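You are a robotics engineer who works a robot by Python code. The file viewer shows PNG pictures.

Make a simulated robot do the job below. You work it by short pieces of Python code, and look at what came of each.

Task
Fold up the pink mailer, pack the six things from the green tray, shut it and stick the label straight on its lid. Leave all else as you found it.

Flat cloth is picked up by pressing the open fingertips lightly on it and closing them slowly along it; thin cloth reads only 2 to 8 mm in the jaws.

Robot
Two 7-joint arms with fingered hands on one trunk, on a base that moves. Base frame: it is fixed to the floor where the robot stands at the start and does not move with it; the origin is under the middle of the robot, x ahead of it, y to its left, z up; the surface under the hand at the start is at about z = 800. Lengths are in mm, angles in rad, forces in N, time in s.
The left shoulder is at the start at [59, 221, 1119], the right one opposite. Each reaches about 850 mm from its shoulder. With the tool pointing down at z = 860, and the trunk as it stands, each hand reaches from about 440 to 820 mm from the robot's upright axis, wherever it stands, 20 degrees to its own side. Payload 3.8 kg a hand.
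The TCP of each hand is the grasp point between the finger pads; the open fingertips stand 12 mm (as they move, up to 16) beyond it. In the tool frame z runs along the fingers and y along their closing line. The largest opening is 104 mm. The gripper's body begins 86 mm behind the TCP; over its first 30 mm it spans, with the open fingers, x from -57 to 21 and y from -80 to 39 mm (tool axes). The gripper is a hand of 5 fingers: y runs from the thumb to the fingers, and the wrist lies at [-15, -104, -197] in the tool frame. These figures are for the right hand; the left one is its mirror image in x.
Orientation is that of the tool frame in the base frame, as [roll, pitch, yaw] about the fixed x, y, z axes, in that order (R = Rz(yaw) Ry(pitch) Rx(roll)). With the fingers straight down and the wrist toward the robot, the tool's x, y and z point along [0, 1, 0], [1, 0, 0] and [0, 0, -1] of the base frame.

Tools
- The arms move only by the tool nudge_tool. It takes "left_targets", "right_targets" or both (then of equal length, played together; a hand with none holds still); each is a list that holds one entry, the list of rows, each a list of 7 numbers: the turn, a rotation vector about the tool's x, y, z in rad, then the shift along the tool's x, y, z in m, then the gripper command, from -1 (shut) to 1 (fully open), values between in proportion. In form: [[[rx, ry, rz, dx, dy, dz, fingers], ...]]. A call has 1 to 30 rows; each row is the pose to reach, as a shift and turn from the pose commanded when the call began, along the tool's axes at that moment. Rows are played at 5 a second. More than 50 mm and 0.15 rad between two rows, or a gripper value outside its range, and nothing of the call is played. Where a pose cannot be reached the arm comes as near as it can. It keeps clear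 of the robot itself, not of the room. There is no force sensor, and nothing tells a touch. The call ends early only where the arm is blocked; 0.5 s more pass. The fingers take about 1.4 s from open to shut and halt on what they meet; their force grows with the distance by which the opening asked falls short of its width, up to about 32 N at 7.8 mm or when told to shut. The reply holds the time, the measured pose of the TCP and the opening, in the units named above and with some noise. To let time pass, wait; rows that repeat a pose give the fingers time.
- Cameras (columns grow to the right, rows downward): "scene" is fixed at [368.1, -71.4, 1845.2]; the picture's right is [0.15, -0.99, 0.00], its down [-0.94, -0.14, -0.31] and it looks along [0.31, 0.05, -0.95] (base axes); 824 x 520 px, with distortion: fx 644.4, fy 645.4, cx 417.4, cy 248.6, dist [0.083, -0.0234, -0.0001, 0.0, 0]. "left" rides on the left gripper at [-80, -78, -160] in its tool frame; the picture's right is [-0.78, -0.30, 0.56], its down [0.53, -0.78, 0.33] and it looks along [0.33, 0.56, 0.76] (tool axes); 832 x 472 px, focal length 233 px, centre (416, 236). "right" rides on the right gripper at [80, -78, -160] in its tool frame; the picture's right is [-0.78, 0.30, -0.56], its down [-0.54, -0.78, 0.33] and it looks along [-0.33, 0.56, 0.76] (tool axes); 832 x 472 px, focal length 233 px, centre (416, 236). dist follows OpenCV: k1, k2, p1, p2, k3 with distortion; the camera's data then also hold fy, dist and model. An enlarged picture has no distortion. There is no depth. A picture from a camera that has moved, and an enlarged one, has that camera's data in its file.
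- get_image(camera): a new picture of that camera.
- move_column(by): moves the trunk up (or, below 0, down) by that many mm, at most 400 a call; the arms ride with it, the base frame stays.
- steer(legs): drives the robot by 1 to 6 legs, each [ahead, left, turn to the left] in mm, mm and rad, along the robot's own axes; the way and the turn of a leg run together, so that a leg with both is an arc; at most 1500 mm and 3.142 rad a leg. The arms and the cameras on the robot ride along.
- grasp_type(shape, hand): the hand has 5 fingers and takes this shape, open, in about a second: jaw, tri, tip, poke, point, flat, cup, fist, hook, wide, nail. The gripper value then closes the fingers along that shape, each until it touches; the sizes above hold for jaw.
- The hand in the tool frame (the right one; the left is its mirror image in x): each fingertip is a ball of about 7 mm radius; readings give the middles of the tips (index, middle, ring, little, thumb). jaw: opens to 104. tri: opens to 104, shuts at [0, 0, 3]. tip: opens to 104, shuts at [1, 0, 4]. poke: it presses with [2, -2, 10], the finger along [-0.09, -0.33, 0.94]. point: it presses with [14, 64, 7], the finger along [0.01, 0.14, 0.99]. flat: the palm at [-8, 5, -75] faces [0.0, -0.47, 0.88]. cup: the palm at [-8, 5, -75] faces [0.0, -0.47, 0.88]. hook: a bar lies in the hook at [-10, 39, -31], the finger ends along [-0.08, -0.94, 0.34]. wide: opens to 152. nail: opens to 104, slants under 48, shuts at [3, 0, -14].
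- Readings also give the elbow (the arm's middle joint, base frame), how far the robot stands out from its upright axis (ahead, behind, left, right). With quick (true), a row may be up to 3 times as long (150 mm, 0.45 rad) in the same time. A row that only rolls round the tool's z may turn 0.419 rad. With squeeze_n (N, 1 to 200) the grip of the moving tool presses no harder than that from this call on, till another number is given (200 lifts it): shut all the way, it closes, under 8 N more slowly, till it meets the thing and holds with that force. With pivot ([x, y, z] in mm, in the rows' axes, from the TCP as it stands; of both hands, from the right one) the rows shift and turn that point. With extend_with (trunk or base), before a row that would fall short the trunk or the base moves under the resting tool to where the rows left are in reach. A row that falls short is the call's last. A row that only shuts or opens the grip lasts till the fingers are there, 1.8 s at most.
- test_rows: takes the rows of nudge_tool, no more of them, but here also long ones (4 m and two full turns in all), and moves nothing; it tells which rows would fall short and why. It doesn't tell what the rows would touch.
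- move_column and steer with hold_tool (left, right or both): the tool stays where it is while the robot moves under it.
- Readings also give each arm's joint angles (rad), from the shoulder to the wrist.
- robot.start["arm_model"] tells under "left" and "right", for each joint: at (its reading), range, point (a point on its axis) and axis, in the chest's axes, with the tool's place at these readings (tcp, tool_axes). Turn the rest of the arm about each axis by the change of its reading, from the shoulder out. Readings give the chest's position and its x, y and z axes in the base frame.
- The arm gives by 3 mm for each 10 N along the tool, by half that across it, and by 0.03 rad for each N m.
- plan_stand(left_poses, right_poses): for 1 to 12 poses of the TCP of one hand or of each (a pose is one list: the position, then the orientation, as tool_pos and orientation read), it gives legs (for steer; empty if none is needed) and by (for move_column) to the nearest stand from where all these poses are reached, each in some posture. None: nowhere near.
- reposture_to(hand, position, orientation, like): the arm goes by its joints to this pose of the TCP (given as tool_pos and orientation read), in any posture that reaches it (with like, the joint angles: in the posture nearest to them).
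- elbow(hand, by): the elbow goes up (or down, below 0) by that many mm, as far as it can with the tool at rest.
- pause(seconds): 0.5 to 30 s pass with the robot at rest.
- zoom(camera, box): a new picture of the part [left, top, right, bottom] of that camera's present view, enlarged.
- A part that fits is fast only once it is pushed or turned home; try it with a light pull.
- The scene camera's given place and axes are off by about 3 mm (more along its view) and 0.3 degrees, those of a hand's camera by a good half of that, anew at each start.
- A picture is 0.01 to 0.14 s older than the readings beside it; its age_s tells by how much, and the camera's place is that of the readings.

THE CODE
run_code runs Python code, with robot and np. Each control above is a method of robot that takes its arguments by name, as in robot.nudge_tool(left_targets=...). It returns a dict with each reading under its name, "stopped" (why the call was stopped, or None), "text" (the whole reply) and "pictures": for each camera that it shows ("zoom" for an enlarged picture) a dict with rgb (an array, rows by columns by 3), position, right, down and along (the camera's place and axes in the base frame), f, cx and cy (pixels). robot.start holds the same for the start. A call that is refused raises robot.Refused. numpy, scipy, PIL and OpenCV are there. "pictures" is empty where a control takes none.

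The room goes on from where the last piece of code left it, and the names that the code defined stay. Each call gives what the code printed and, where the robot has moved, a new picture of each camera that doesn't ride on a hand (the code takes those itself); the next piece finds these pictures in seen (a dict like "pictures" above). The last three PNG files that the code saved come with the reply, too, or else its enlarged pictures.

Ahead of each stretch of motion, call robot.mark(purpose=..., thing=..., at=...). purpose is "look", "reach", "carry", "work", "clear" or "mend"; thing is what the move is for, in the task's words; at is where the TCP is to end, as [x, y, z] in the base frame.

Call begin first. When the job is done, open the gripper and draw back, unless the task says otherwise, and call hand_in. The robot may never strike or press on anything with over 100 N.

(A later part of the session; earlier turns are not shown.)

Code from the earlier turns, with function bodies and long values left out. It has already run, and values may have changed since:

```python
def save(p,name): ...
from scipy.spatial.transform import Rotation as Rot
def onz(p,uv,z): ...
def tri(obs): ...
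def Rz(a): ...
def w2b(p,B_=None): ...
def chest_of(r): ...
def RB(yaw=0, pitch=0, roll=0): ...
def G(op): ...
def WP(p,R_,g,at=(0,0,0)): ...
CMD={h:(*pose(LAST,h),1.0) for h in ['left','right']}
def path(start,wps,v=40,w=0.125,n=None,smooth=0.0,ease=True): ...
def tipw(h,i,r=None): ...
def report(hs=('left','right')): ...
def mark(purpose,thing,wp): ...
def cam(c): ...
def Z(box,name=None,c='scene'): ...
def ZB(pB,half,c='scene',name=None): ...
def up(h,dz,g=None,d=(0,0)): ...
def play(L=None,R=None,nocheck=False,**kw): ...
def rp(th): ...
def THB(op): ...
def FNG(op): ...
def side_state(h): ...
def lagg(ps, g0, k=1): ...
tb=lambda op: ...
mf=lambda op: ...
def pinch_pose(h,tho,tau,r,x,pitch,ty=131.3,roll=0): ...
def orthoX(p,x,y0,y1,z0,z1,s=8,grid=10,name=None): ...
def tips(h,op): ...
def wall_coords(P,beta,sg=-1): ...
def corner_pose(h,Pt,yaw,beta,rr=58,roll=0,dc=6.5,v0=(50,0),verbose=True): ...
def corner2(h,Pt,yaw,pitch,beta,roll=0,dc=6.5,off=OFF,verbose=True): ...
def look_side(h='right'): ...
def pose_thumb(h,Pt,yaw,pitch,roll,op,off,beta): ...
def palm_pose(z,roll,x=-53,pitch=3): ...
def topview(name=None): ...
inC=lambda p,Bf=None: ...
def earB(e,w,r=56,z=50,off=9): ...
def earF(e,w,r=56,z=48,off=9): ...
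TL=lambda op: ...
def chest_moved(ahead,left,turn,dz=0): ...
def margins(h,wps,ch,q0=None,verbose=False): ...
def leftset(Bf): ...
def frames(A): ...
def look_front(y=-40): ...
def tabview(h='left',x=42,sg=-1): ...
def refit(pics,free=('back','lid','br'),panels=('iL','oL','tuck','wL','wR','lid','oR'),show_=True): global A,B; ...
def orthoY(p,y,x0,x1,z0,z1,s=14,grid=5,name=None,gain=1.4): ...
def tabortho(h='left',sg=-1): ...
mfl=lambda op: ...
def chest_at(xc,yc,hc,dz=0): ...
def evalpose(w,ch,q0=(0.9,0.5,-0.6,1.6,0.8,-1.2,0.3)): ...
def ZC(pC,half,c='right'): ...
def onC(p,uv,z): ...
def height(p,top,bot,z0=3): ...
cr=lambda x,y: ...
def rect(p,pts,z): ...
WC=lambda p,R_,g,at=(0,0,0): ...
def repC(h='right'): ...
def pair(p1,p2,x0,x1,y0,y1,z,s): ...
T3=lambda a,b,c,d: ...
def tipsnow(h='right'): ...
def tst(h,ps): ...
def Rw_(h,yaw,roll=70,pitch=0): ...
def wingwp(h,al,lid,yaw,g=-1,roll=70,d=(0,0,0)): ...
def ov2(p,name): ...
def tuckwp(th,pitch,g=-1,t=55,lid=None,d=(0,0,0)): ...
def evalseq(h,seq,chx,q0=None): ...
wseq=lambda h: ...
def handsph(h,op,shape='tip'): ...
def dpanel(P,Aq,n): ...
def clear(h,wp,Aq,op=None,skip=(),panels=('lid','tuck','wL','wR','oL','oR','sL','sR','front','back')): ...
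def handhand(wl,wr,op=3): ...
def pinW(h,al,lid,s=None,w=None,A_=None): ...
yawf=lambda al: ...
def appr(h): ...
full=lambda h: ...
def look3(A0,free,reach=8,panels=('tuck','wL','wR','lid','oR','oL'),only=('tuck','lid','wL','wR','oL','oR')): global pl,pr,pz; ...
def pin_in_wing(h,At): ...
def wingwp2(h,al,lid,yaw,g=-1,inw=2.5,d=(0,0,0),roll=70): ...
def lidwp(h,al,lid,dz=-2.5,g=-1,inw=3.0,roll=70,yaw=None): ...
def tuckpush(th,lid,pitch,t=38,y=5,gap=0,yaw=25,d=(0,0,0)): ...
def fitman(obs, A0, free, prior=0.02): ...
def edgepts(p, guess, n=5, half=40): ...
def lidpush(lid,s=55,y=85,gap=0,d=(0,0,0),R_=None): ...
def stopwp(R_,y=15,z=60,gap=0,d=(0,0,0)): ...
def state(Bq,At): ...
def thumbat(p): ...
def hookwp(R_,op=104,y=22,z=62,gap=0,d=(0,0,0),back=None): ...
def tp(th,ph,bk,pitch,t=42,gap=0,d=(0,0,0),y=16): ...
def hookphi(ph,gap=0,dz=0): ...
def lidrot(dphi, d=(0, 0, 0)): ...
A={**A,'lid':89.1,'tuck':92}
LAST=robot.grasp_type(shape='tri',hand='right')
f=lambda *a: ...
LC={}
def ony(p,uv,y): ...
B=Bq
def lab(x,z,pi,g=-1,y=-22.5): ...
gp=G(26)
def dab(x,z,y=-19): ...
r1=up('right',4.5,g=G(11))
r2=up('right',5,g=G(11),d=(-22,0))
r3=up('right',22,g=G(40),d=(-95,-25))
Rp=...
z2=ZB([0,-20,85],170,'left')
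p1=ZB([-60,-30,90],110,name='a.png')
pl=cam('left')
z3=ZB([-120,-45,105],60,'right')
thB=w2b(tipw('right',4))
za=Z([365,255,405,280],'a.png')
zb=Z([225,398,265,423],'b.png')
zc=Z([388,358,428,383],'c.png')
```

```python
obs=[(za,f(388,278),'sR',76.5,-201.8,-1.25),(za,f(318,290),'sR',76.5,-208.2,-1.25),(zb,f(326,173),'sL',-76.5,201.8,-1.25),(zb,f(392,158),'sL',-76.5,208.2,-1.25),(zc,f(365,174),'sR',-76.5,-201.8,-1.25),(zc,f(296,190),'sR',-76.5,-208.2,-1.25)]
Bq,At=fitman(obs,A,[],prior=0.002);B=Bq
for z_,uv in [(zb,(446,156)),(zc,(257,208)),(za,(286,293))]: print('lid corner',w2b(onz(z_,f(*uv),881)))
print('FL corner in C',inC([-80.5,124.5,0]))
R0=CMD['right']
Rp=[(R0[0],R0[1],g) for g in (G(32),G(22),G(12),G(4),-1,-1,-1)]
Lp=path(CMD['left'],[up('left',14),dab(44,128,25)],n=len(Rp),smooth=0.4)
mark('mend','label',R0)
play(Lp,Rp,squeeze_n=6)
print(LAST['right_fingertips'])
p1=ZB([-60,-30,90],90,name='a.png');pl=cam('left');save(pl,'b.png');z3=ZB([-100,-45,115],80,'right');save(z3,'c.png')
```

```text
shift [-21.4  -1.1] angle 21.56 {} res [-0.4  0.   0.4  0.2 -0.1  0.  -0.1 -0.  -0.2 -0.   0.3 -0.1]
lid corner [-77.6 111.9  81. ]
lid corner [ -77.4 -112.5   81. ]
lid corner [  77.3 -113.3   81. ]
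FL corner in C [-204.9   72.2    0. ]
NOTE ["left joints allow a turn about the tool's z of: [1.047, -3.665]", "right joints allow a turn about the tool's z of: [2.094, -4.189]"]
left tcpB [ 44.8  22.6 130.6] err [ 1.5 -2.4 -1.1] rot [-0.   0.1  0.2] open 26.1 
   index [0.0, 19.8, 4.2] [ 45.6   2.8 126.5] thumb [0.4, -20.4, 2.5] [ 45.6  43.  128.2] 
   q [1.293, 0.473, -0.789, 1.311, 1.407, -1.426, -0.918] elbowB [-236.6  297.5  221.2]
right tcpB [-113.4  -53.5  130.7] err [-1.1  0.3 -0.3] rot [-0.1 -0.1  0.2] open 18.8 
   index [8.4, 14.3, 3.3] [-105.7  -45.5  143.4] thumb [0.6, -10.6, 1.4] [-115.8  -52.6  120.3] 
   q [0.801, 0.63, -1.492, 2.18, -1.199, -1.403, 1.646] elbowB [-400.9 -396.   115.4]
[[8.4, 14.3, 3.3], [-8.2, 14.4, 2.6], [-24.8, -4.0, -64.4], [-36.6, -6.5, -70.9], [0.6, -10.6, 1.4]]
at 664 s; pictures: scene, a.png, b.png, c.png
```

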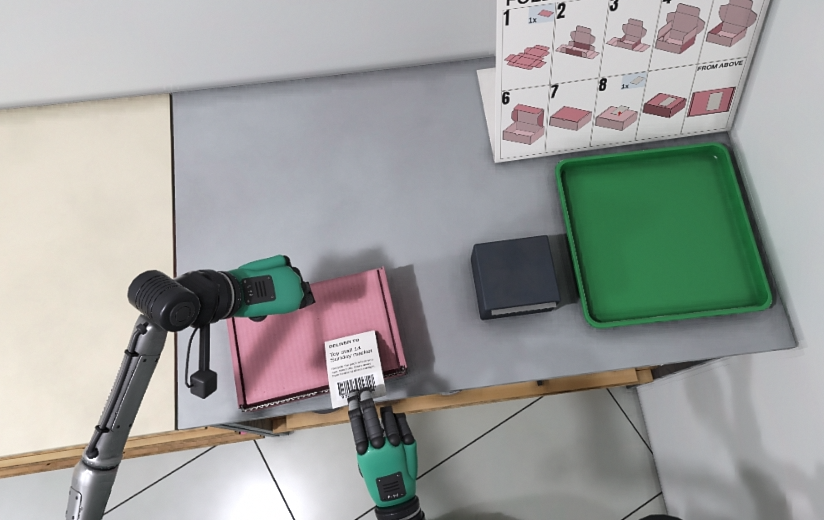

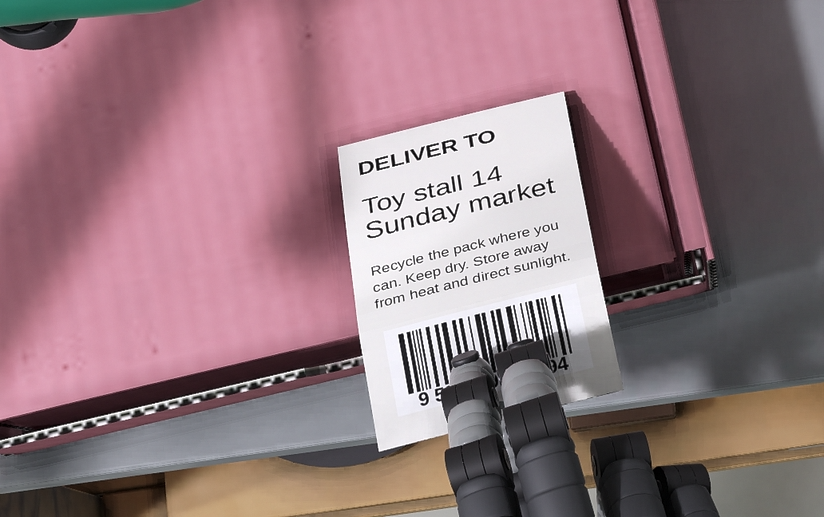

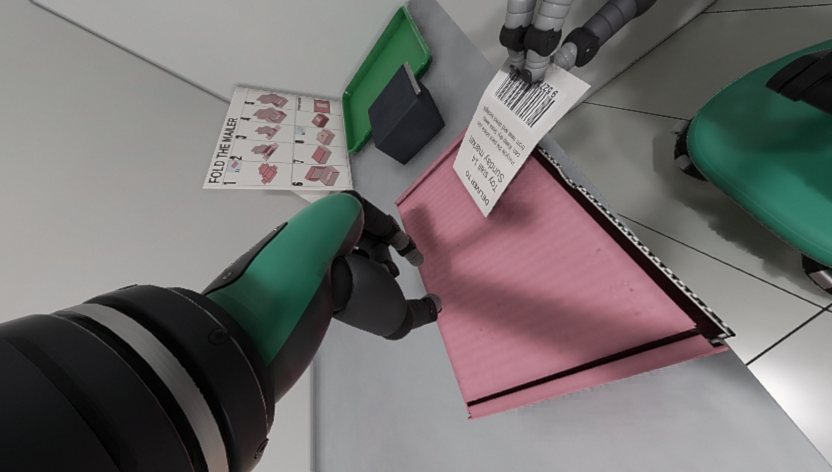

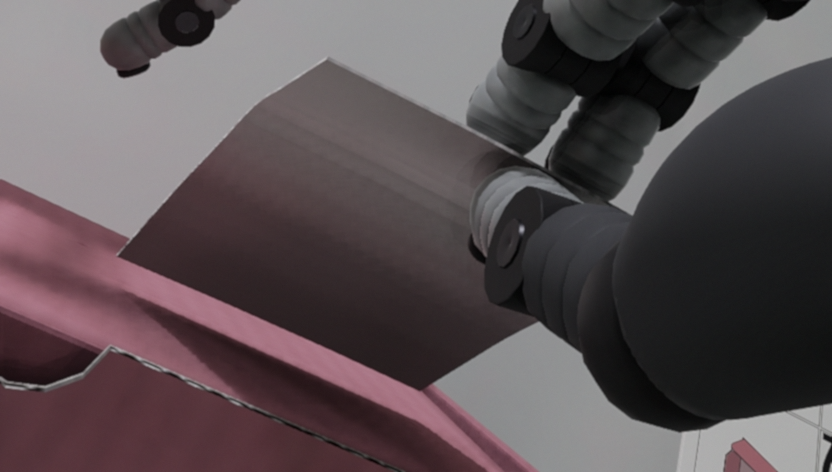

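```python
print(tipsnow('right')[0])
p1=ZB([-60,-30,110],70,name='a.png');z2=ZB([-70,-50,110],130,'left');save(z2,'b.png');z3=ZB([-90,-45,115],80,'right');save(z3,'c.png')
print(tipsnow('right')[0])
```

```text
[[  8.3  10.3   3. ]
 [ -8.4   9.5   1.6]
 [-23.9  -4.5 -65.2]
 [-36.4  -6.2 -71.4]
 [  1.8  -4.9   1.3]]
[[  8.3  10.3   3. ]
 [ -8.4   9.5   1.6]
 [-23.9  -4.5 -65.2]
 [-36.4  -6.2 -71.4]
 [  1.8  -4.9   1.3]]
at 664 s; pictures: scene, a.png, b.png, c.png
```

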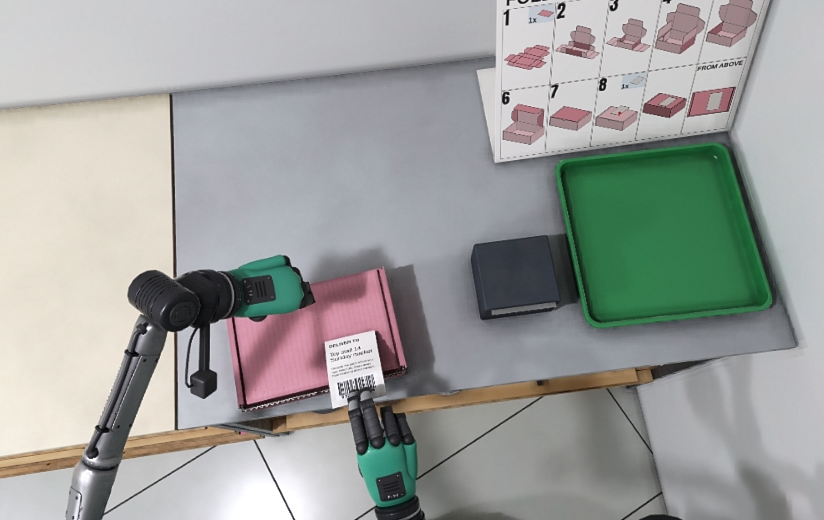

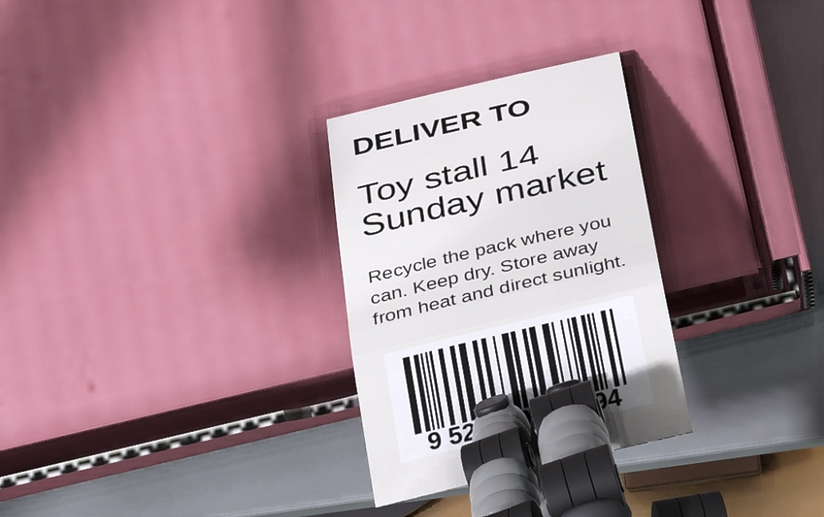

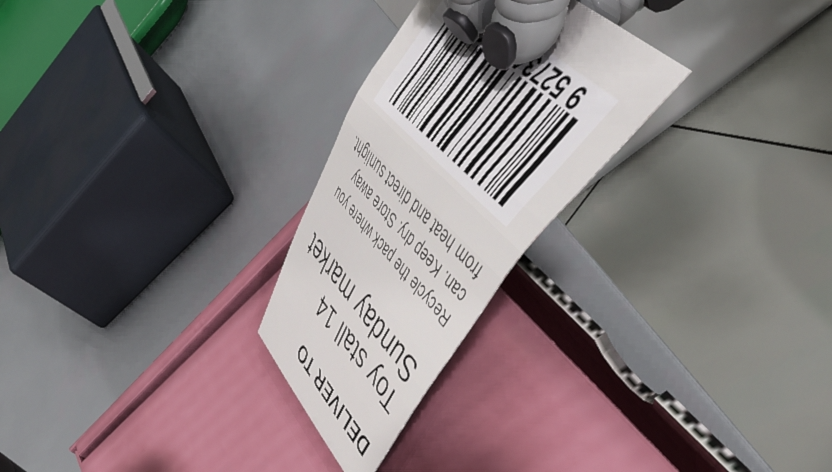

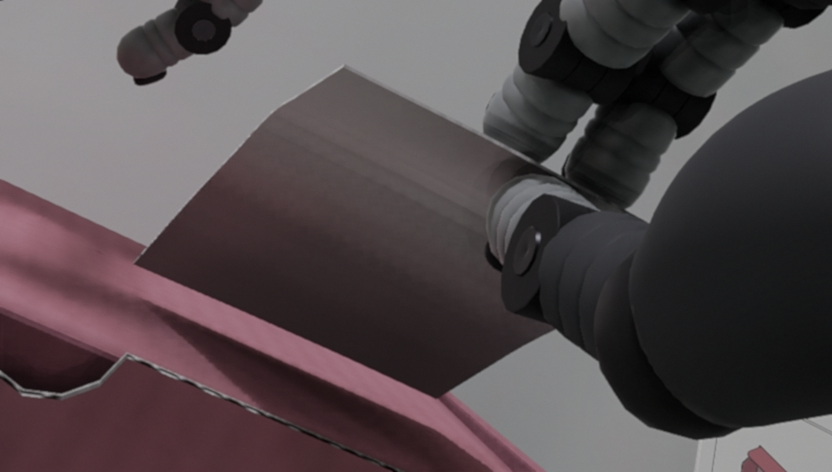

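```python
for n,obs in {'BL':[(p1,f(326,119)),(z3,f(134,263))],'BR':[(p1,f(619,51)),(z3,f(438,399))],'BRl':[(p1,f(619,51)),(z2,f(258,332))],'FL':[(p1,f(376,507)),(z2,f(691,71))],'FLr':[(p1,f(376,507)),(z3,f(344,66))],'k1L':[(p1,f(352,365)),(z3,f(273,113))],'k1Ll':[(p1,f(352,365)),(z2,f(543,228))]}.items():
    X,r=tri(obs);LC[n]=w2b(X);print(n,LC[n],r)
print('FR',w2b(onz(p1,f(694,432),800+LC['FL'][2])))
print(w2b(tipsnow('right')[1]))
print(robot.test_rows(right_targets=[[[0,0,0,0,0,0,-1]]])['text'])
```

```text
BL [-15.9 -14.1  84.1] [0.8 0.8]
BR [-16.2 -90.7  84.7] [0.9 0.9]
BRl [-16.  -89.9  85.9] [0.1 0.1]
FL [-119.   -12.8  132.7] [0.3 0.3]
FLr [-118.8  -13.4  131.9] [0.6 0.6]
k1L [-83.8 -13.3 122.7] [0.8 0.8]
k1Ll [-85.8 -12.4 126.8] [1.6 1.6]
FR [-119.   -89.4  132.7]
[[-106.2  -45.8  140. ]
 [-107.4  -62.5  139. ]
 [-174.5  -80.   148. ]
 [-180.6  -92.7  148. ]
 [-112.8  -51.7  126. ]]
every row is in reach
right fingertips at the last pose, as now bent (base frame): [[442.0, 33.0, 940.0], [447.0, 17.0, 939.0], [391.0, -24.0, 948.0], [390.0, -38.0, 948.0], [438.0, 25.0, 926.0]]
at 664 s; pictures: scene
```

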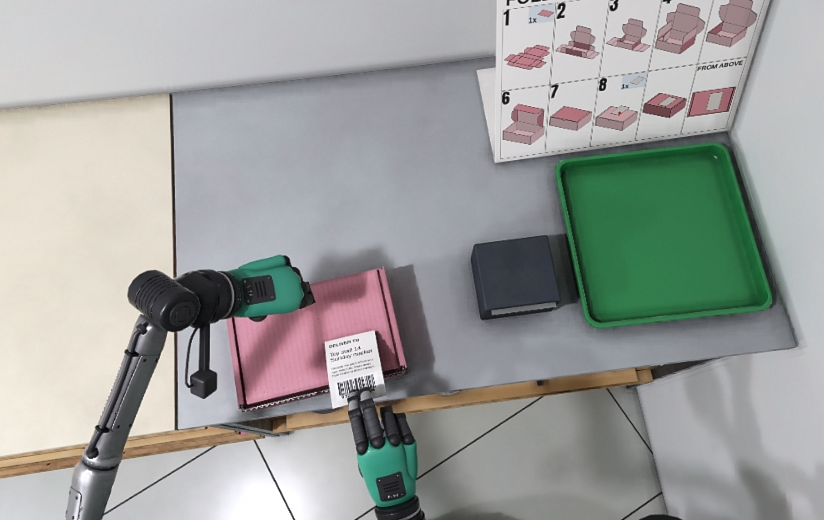

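```python
R70=Rz(B['a']).T@CMD['right'][1]
def lab2(x,z,pi,g=-1,y=-21.8,at=(0,0,0)): return WP([x,y,z],Rot.from_euler('y',70-pi,degrees=True).as_matrix()@R70,g,at=at)
w1=lab2(-105,147,70,y=-50);w2=lab2(-55,150,70,y=-26);w3=lab2(-40,143,70)
Rp=path(CMD['right'],[w1,w2,w3],v=14,smooth=0.7)
print(len(Rp),min(handhand(CMD['left'],w,op=14)[0] for w in Rp))
Lp=path(CMD['left'],[dab(42,135,55)],n=6)
mark('mend','label',w3)
play(Lp,Rp)
print(LAST['right_fingertips'])
p1=ZB([0,-20,110],70,name='a.png');z2=ZB([0,-20,110],190,'left');save(z2,'b.png');z3=ZB([-10,-20,115],90,'right');save(z3,'c.png')
```

```text
9 49
NOTE ["left joints allow a turn about the tool's z of: [1.222, -4.014]", "right joints allow a turn about the tool's z of: [1.745, -2.618]"]
left tcpB [ 40.9  53.7 137.7] err [-0.4 -1.3 -1. ] rot [-0.   0.1  0.2] open 26.1 
   index [0.0, 19.8, 4.2] [ 41.7  33.9 133.6] thumb [0.4, -20.4, 2.5] [ 41.7  74.1 135.3] 
   q [1.278, 0.534, -0.754, 1.339, 1.438, -1.456, -0.948] elbowB [-244.5  315.3  222.6]
right tcpB [-41.3 -21.1 142.9] err [-1.3  0.7 -0.1] rot [-0.1 -0.1  0.2] open 4.6 
   index [8.1, 8.9, 3.3] [-35.4 -13.1 150.5] thumb [0.0, -5.5, 2.4] [-41.  -20.8 136.9] 
   q [0.895, 0.457, -1.407, 1.951, -1.084, -1.3, 1.651] elbowB [-365.9 -351.3  114.4]
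[[8.1, 8.9, 3.3], [-8.4, 7.7, 2.4], [-24.8, -4.0, -64.4], [-36.6, -6.5, -70.9], [0.0, -5.5, 2.4]]
at 666 s; pictures: scene, a.png, b.png, c.png
```

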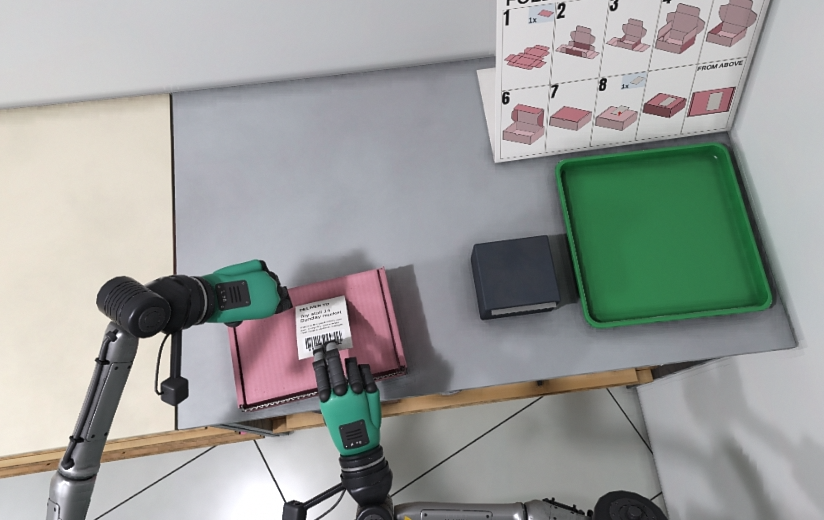

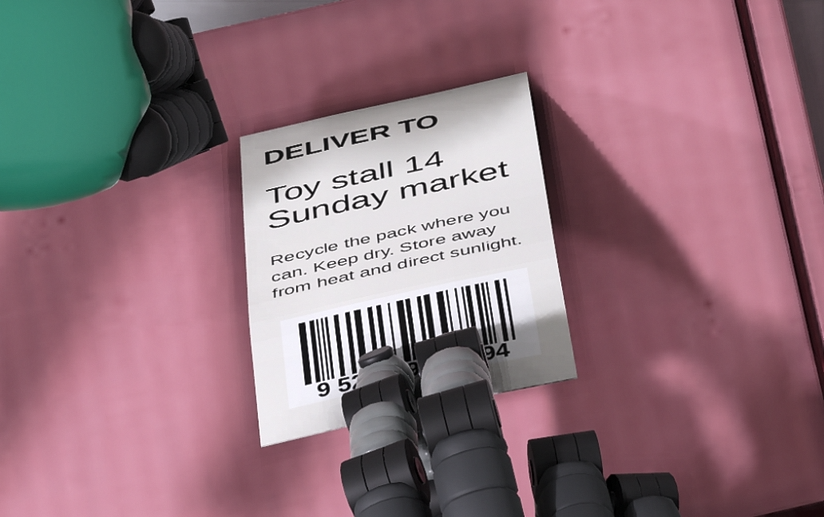

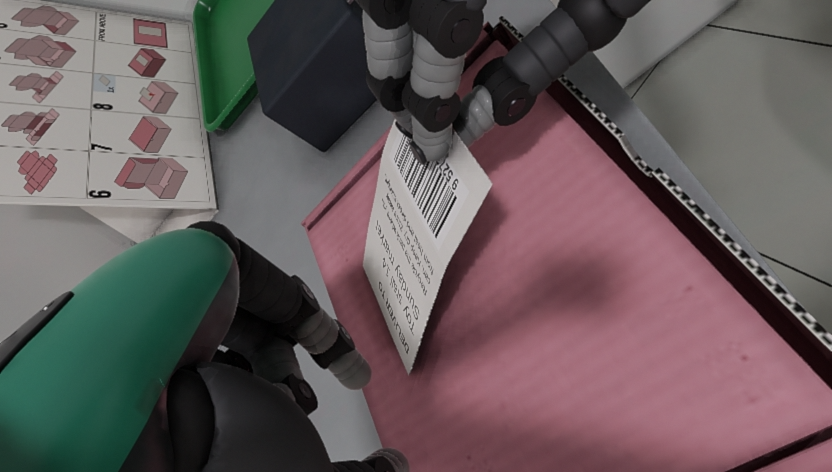

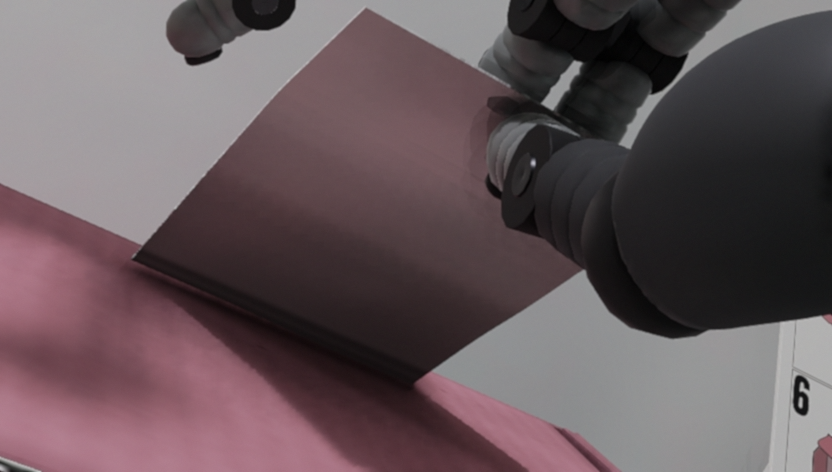

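```python
for n,obs in {'BL':[(p1,f(239,136)),(z3,f(132,259))],'BLl':[(p1,f(239,136)),(z2,f(410,374))],'BR':[(p1,f(527,72)),(z3,f(413,384))],'BRl':[(p1,f(527,72)),(z2,f(363,262))],'FL':[(p1,f(260,446)),(z2,f(492,185))],'FLr':[(p1,f(260,446)),(z3,f(365,8))],'k1L':[(p1,f(247,303)),(z3,f(279,92))],'k1Ll':[(p1,f(247,303)),(z2,f(448,263))]}.items():
    X,r=tri(obs);LC[n]=w2b(X);print(n,LC[n],r)
print('FR',w2b(onz(p1,f(578,378),800+LC['FL'][2])))
za=Z([365,255,405,280],'a.png')
```

```text
BL [48.9 20.  80.5] [0.7 0.7]
BLl [47.8 20.2 82.1] [0.8 0.8]
BR [ 48.6 -56.6  79.6] [0.7 0.7]
BRl [ 47.  -56.5  83. ] [1. 1.]
FL [-45.   19.4 147.8] [0.2 0.2]
FLr [-44.6  18.9 146.2] [0.7 0.7]
k1L [ -6.   18.4 128.2] [0.9 0.9]
k1Ll [-10.   18.5 130.1] [3.7 3.7]
FR [-46.2 -57.4 147.8]
at 666 s; pictures: a.png
```

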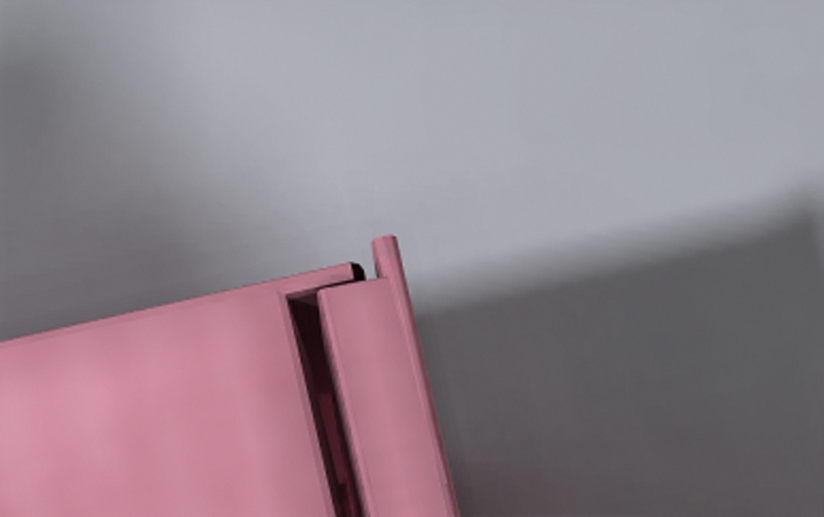

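```python
K=(0,-1.4,32.7)
k=lambda x,z,pi:lab2(x,z,pi,y=-22.6,at=K)
ws=[k(-8,135.5,70),k(-2,135.5,70),k(-1.5,130,70),k(-9.5,116,67),k(-15,103,63),k(-17,91,59),k(-18.2,82,55)]
print(w2b(CMD['right'][0]+CMD['right'][1]@np.array(K)),w2b(ws[-1][0]))
Rp=[ws[0],ws[1]]+path(ws[1],ws[2:],v=6,w=0.035,smooth=0.3)
print(len(Rp),tst('right',Rp),clear('right',Rp[-1],A,op=2),min(handhand(CMD['left'],w,op=14)[0] for w in Rp))
mark('mend','label',Rp[-1])
play(None,Rp)
print(LAST['right_fingertips'])
p1=ZB([0,-20,90],70,name='a.png');z2=ZB([0,-20,90],170,'left');save(z2,'b.png');z3=ZB([-10,-20,90],90,'right');save(z3,'c.png')
```

```text
[ -9.8 -20.5 130.5] [-44.1 -23.9 101.9]
13 every row is in reach [(3.0, 'tip_', 'lid'), (4.0, 'tip_', 'tuck'), (4.0, 'ttip', 'lid')] 53
NOTE ["right joints allow a turn about the tool's z of: [1.745, -2.269]"]
right tcpB [-44.2 -22.2 101.2] err [-0.   1.7 -0.7] rot [ 0.2 -0.1  0.1] open 4.5 
   index [8.1, 8.9, 3.3] [-36.5 -14.3 107. ] thumb [0.0, -5.5, 2.4] [-45.3 -21.9  95.3] 
   q [0.867, 0.464, -1.351, 2.005, -0.794, -1.297, 1.517] elbowB [-366.4 -357.   115.8]
[[8.1, 8.9, 3.3], [-8.2, 8.4, 3.2], [-24.8, -4.0, -64.4], [-36.6, -6.5, -70.9], [0.0, -5.5, 2.4]]
at 669 s; pictures: scene, a.png, b.png, c.png
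```

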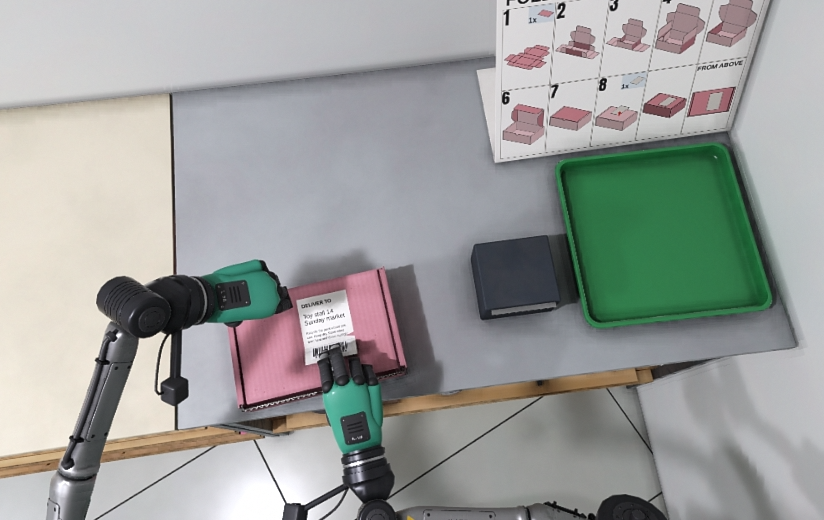

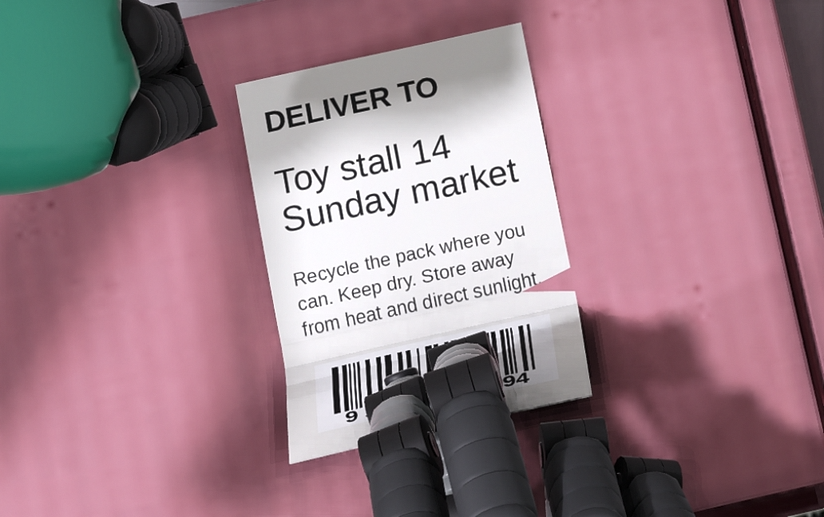

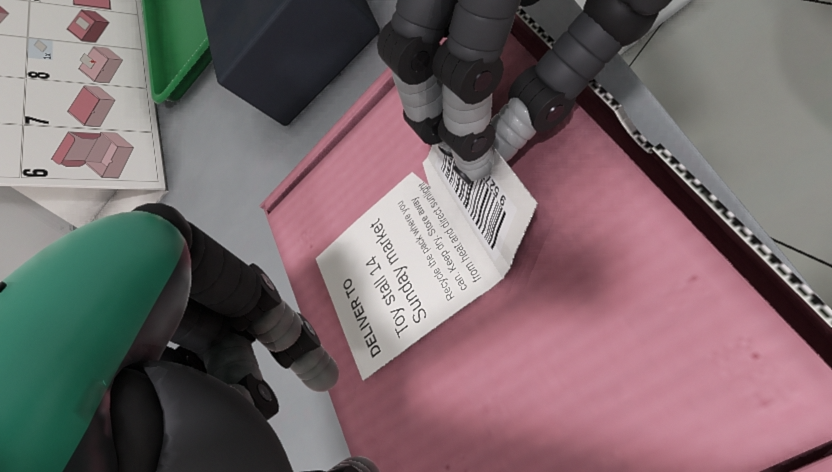

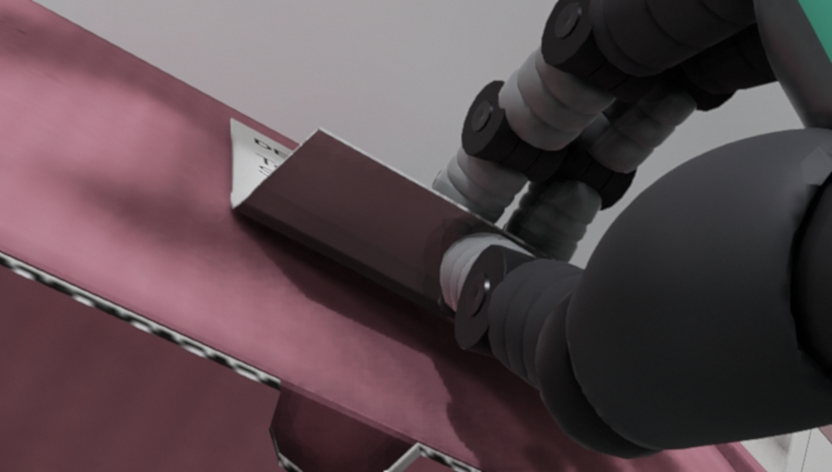

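```python
a_=w2b(onz(p1,f(235,85),881));b_=w2b(onz(p1,f(521,22),881));c_=w2b(onz(p1,f(285,362),881))
print(a_,b_,c_,np.degrees(np.arctan2(b_[0]-a_[0],a_[1]-b_[1])),np.degrees(np.arctan2(a_[1]-c_[1],a_[0]-c_[0])))
chx=chest_of(LAST)
for ro in (-5,0,5):
    RP=RB(-90,0,ro);ws=[dab(41,110),dab(41,84),dab(20,100),dab(0,84)]
    print(ro,evalseq('left',ws,chx)[0],tst('left',ws),handhand(ws[-1],CMD['right'],op=20),handhand(dab(-4,84),CMD['right'],op=20))
```

```text
[58.  17.3 81. ] [ 57.5 -59.2  81. ] [-16.9  17.3  81. ] -0.35032141912728937 0.0226356359221288
-5 0.53/j6/0 every row is in reach (25, 'idip', 'itip') (22, 'idip', 'itip')
0 0.59/j6/0 every row is in reach (22, 'palm', 'ipip') (18, 'palm', 'ipip')
5 0.66/j6/0 every row is in reach (14, 'palm', 'ipip') (11, 'palm', 'ipip')
at 669 s; pictures: scene
```

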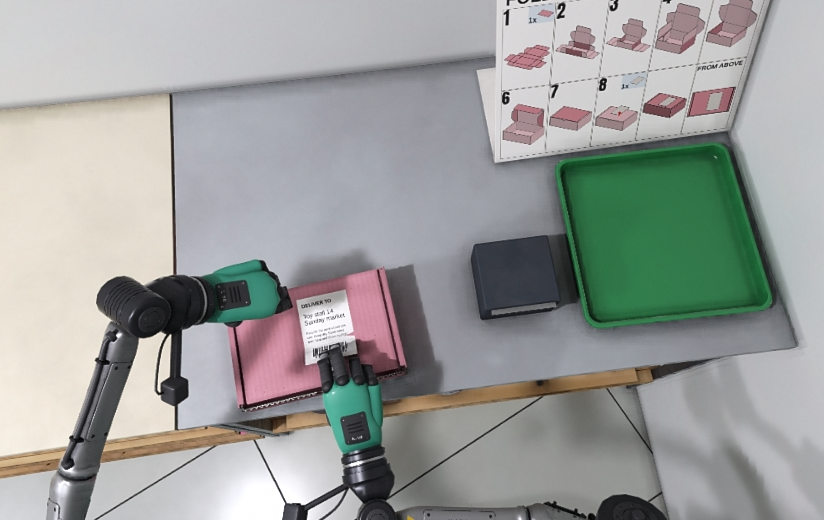

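```python
RP=RB(-90,1.2,0)
def dab(x,z,y=-20): return WP([x,y,z],RP,gp,at=(0,0,3.8))
Lp=path(CMD['left'],[dab(39,118,-8),dab(39,97)],v=20,w=0.08,smooth=0.6)
Lp+=[dab(39,z) for z in (91.5,88,85,83)]
mark('work','label',Lp[-1])
play(Lp,None);report(['right'])
p1=ZB([-30,-50,85],80,name='a.png');z2=ZB([0,-20,85],170,'left');save(z2,'b.png');z3=ZB([0,-20,90],90,'right');save(z3,'c.png')
```

```text
NOTE ["left joints allow a turn about the tool's z of: [0.524, -3.142]"]
left tcpB [ 39.5 -20.2  91.6] err [ 0.5 -0.3  4.8] rot [ 0.3  0.1 -0.1] open 27.0 
   index [0.0, 19.8, 4.2] [ 39.5 -40.1  87.7] thumb [-1.0, -20.9, 3.2] [38.6  0.6 88.1] 
   q [1.319, 0.291, -0.817, 1.037, 1.428, -1.452, -0.946] elbowB [-224.4  244.1  218.3]
right tcpB [-44.3 -22.2 100.8] err [-0.1  1.7 -1.1] rot [ 0.1 -0.1  0.2] open 4.2 
   index [8.1, 8.8, 3.8] [-36.2 -14.2 106.2] thumb [0.9, -5.3, 0.5] [-46.9 -21.1  96.2] 
   q [0.867, 0.464, -1.351, 2.002, -0.794, -1.295, 1.518] elbowB [-366.4 -357.   115.8]
at 672 s; pictures: scene, a.png, b.png, c.png
```

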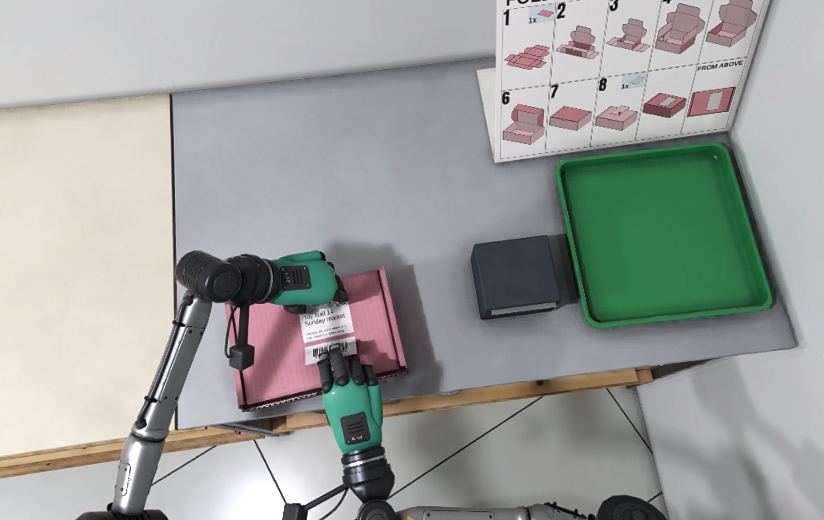

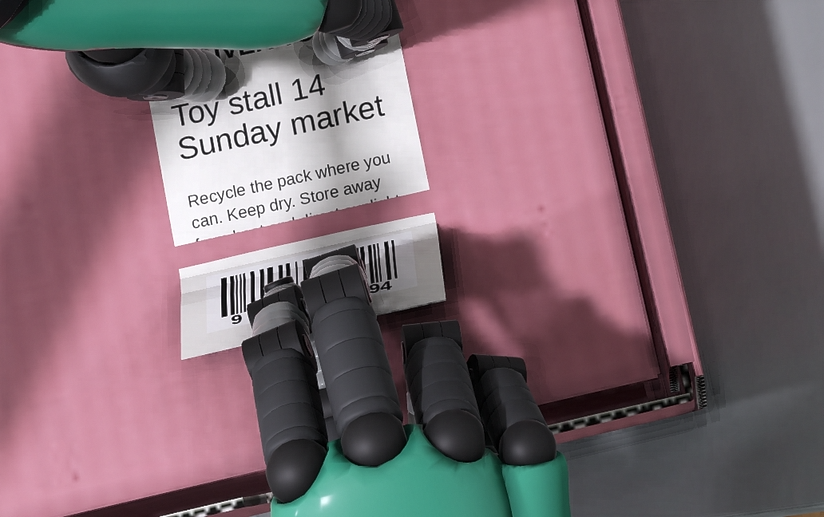

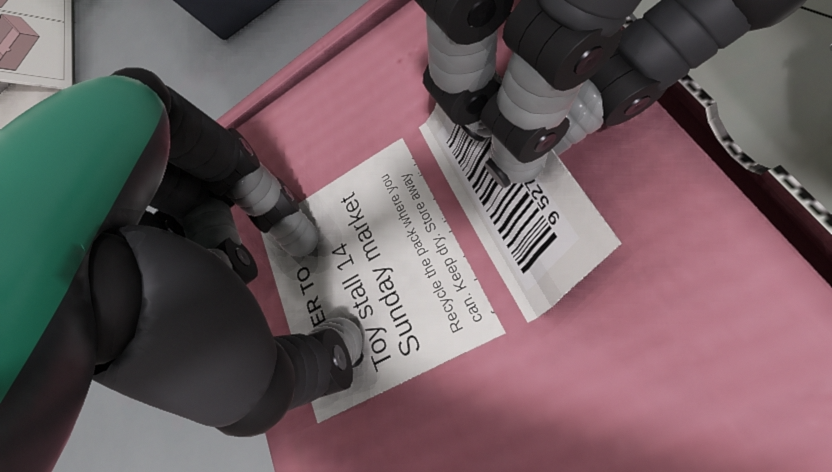

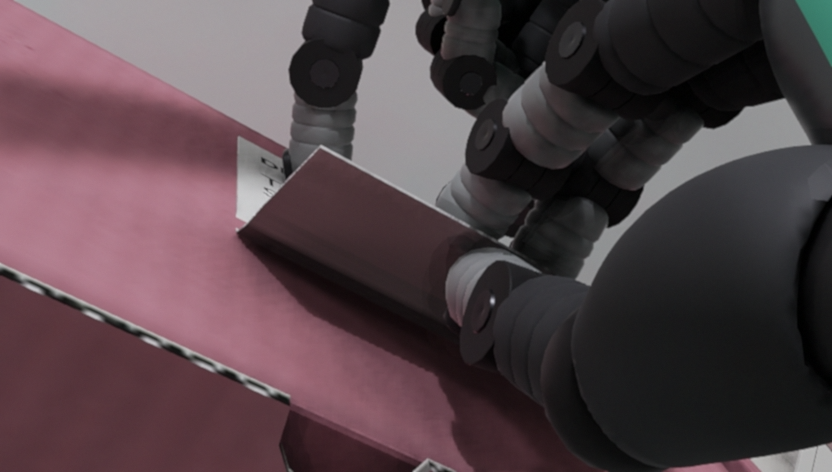

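```python
Lp=[dab(39,90),dab(33,97),dab(20,100),dab(6,97),dab(1,92),dab(1,88),dab(1,85),dab(1,82.5)]
mark('work','label',Lp[-1])
play(Lp,None);report(['right'])
p1=ZB([-30,-50,85],80,name='a.png');z2=ZB([0,-20,85],170,'left');save(z2,'b.png');z3=ZB([0,-20,90],90,'right');save(z3,'c.png')
```

```text
NOTE ["left joints allow a turn about the tool's z of: [0.873, -3.491]"]
left tcpB [  0.6 -20.7  91.3] err [-0.4 -0.7  5. ] rot [ 0.2  0.1 -0. ] open 27.1 
   index [0.0, 19.8, 4.2] [  0.6 -40.5  87.4] thumb [-1.0, -20.9, 3.2] [-0.4  0.2 87.7] 
   q [1.234, 0.398, -0.831, 1.3, 1.442, -1.435, -0.812] elbowB [-238.   279.   197.5]
right tcpB [-44.3 -22.2 101. ] err [-0.1  1.7 -0.9] rot [ 0.1 -0.1  0.2] open 4.2 
   index [8.1, 8.8, 3.8] [-36.2 -14.2 106.4] thumb [0.9, -5.3, 0.5] [-46.9 -21.1  96.4] 
   q [0.869, 0.464, -1.351, 2.005, -0.794, -1.297, 1.515] elbowB [-372.7 -356.4  111.9]
at 674 s; pictures: scene, a.png, b.png, c.png
```

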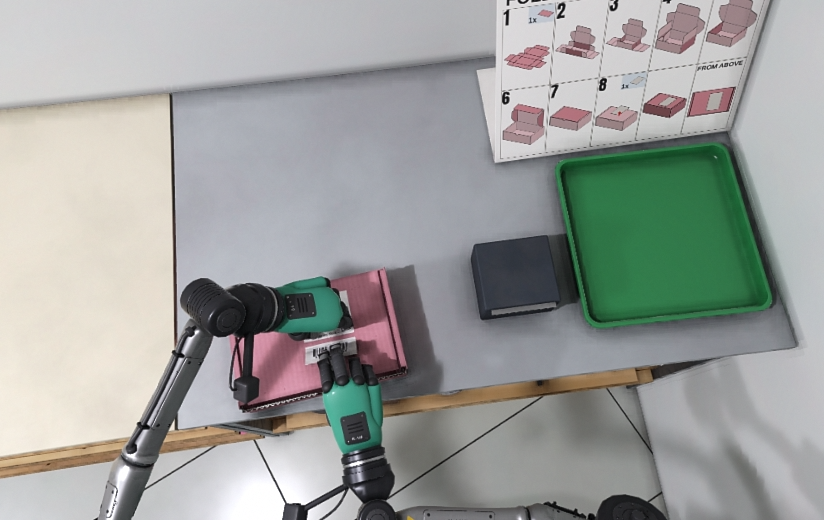

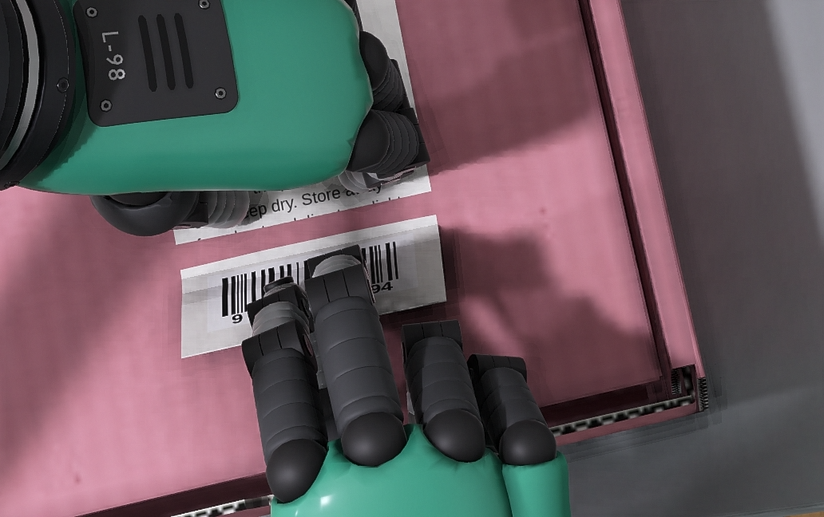

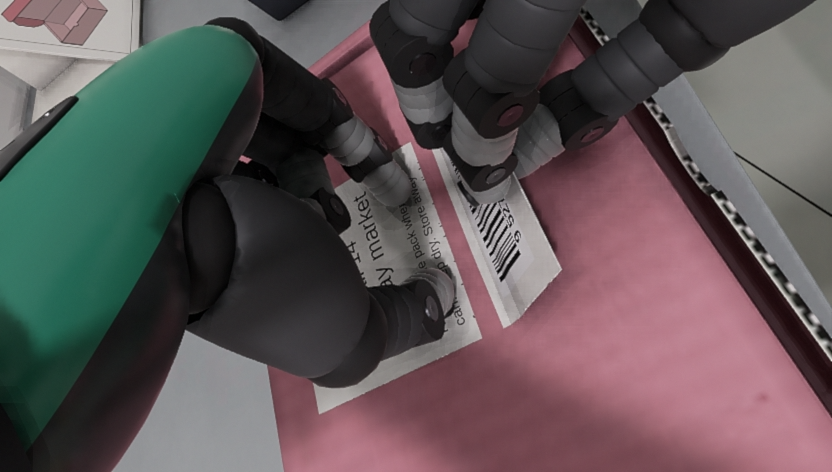

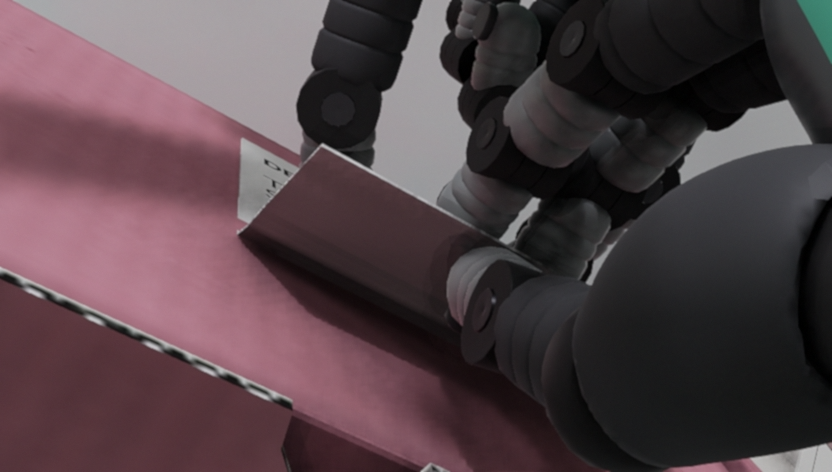

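```python
Rp=[up('right',3,g=G(9)),up('right',5.5,g=G(16)),up('right',5.5,g=G(16))]
mark('clear','label',Rp[-1])
play(None,Rp,squeeze_n=10);report(['left'])
print(LAST['right_fingertips'],tipsnow('right')[0])
p1=ZB([-30,-50,85],80,name='a.png');z2=ZB([-20,-20,85],130,'left');save(z2,'b.png');z3=ZB([-20,-20,90],80,'right');save(z3,'c.png')
```

```text
NOTE ["right joints allow a turn about the tool's z of: [1.745, -2.269]"]
right tcpB [-44.6 -22.2 106.1] err [-0.4  1.7 -1.3] rot [ 0.  -0.   0.1] open 15.1 
   index [7.7, 13.1, 2.5] [-35.1 -14.8 115.8] thumb [-0.1, -12.1, 1.8] [-50.  -21.8  95.2] 
   q [0.871, 0.464, -1.344, 2.019, -0.784, -1.302, 1.499] elbowB [-369.4 -354.5  111.5]
left tcpB [  0.4 -21.1  91.5] err [-0.6 -1.2  5.2] rot [ 0.2  0.2 -0. ] open 26.5 
   index [0.0, 19.8, 4.2] [  0.3 -41.   87.6] thumb [-0.1, -21.6, 2.7] [ 0.3  0.5 88.4] 
   q [1.236, 0.398, -0.833, 1.302, 1.442, -1.436, -0.81] elbowB [-236.7  277.4  197.9]
[[7.7, 13.1, 2.5], [-9.2, 12.9, 2.9], [-24.8, -4.0, -64.4], [-36.6, -6.5, -70.9], [-0.1, -12.1, 1.8]] [[  8.5  12.7   2.2]
 [ -8.1  13.1   2.9]
 [-24.4  -4.2 -65. ]
 [-36.   -6.3 -70.7]
 [  0.5 -12.6   2. ]]
at 675 s; pictures: scene, a.png, b.png, c.png
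```

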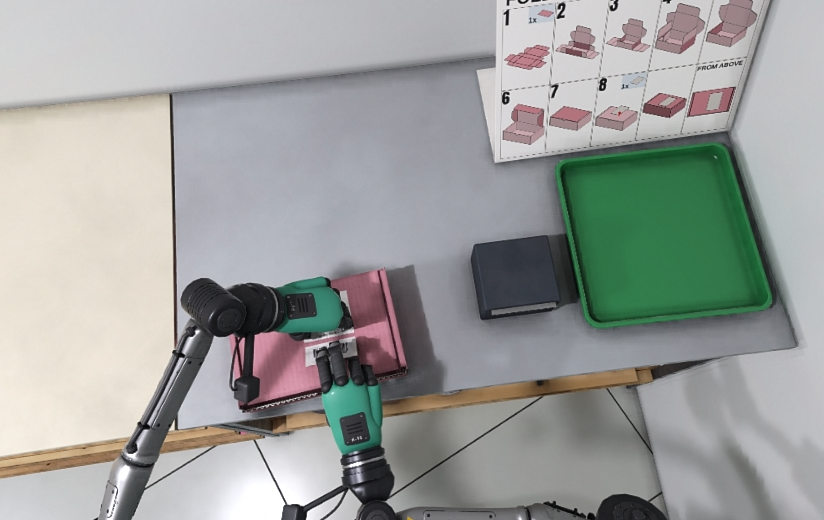

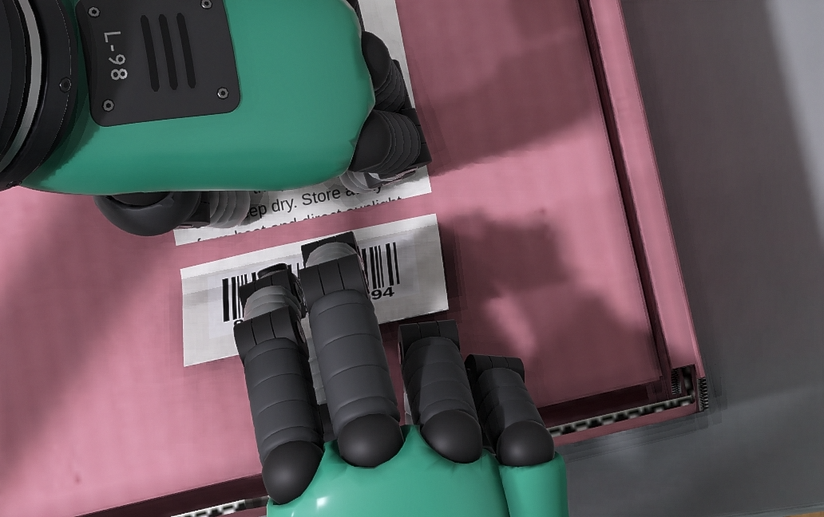

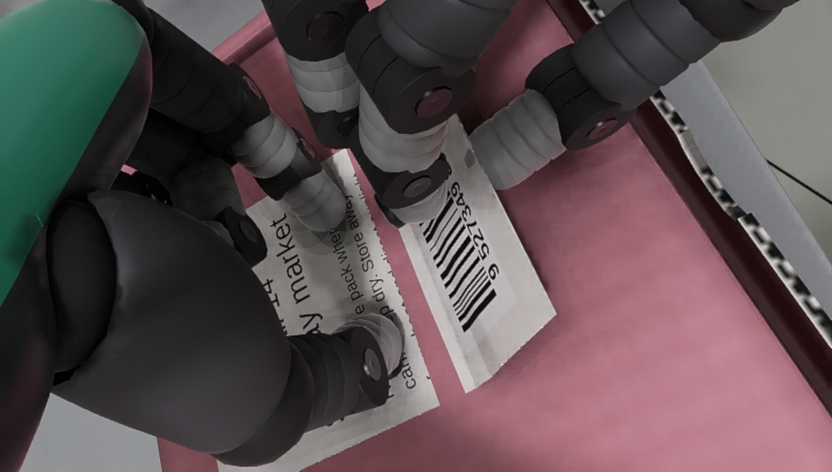

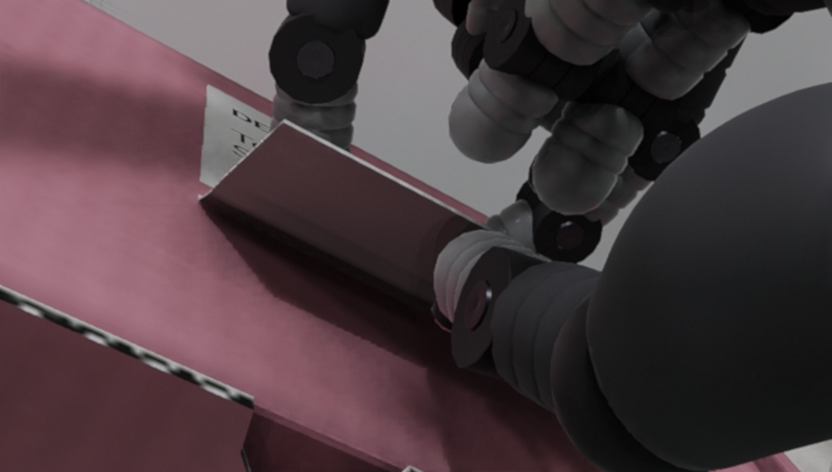

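```python
w=up('right',0,d=(-19,0))
Rp=path(CMD['right'],[w],n=7)
print(clear('right',w,A,op=12))
mark('clear','label',w)
play(None,Rp);report(['left'])
p1=ZB([-30,-50,85],80,name='a.png');z2=ZB([-20,-20,85],130,'left');save(z2,'b.png');z3=ZB([-20,-20,90],80,'right');save(z3,'c.png')
```

```text
[(6.0, 'ttip', 'lid'), (7.0, 'tip_', 'front'), (8.0, 'ttip', 'tuck')]
NOTE ["right joints allow a turn about the tool's z of: [1.571, -2.269]"]
right tcpB [-63.2 -24.2 107.3] err [-0.1 -0.3 -0.1] rot [ 0.2 -0.1  0.3] open 15.9 
   index [8.9, 13.8, 4.5] [-51.8 -15.6 116.5] thumb [-0.5, -15.9, 3.3] [-69.7 -24.   92.4] 
   q [0.857, 0.482, -1.368, 2.068, -0.805, -1.339, 1.499] elbowB [-376.4 -362.4  111.9]
left tcpB [ -0.7 -20.9  91.1] err [-1.7 -1.   4.8] rot [ 0.1  0.1 -0. ] open 27.1 
   index [0.0, 19.8, 4.2] [ -0.7 -40.8  87.3] thumb [-0.1, -21.6, 2.7] [-0.8  0.7 88. ] 
   q [1.232, 0.398, -0.833, 1.299, 1.442, -1.433, -0.813] elbowB [-240.2  278.8  201.3]
at 678 s; pictures: scene, a.png, b.png, c.png
```

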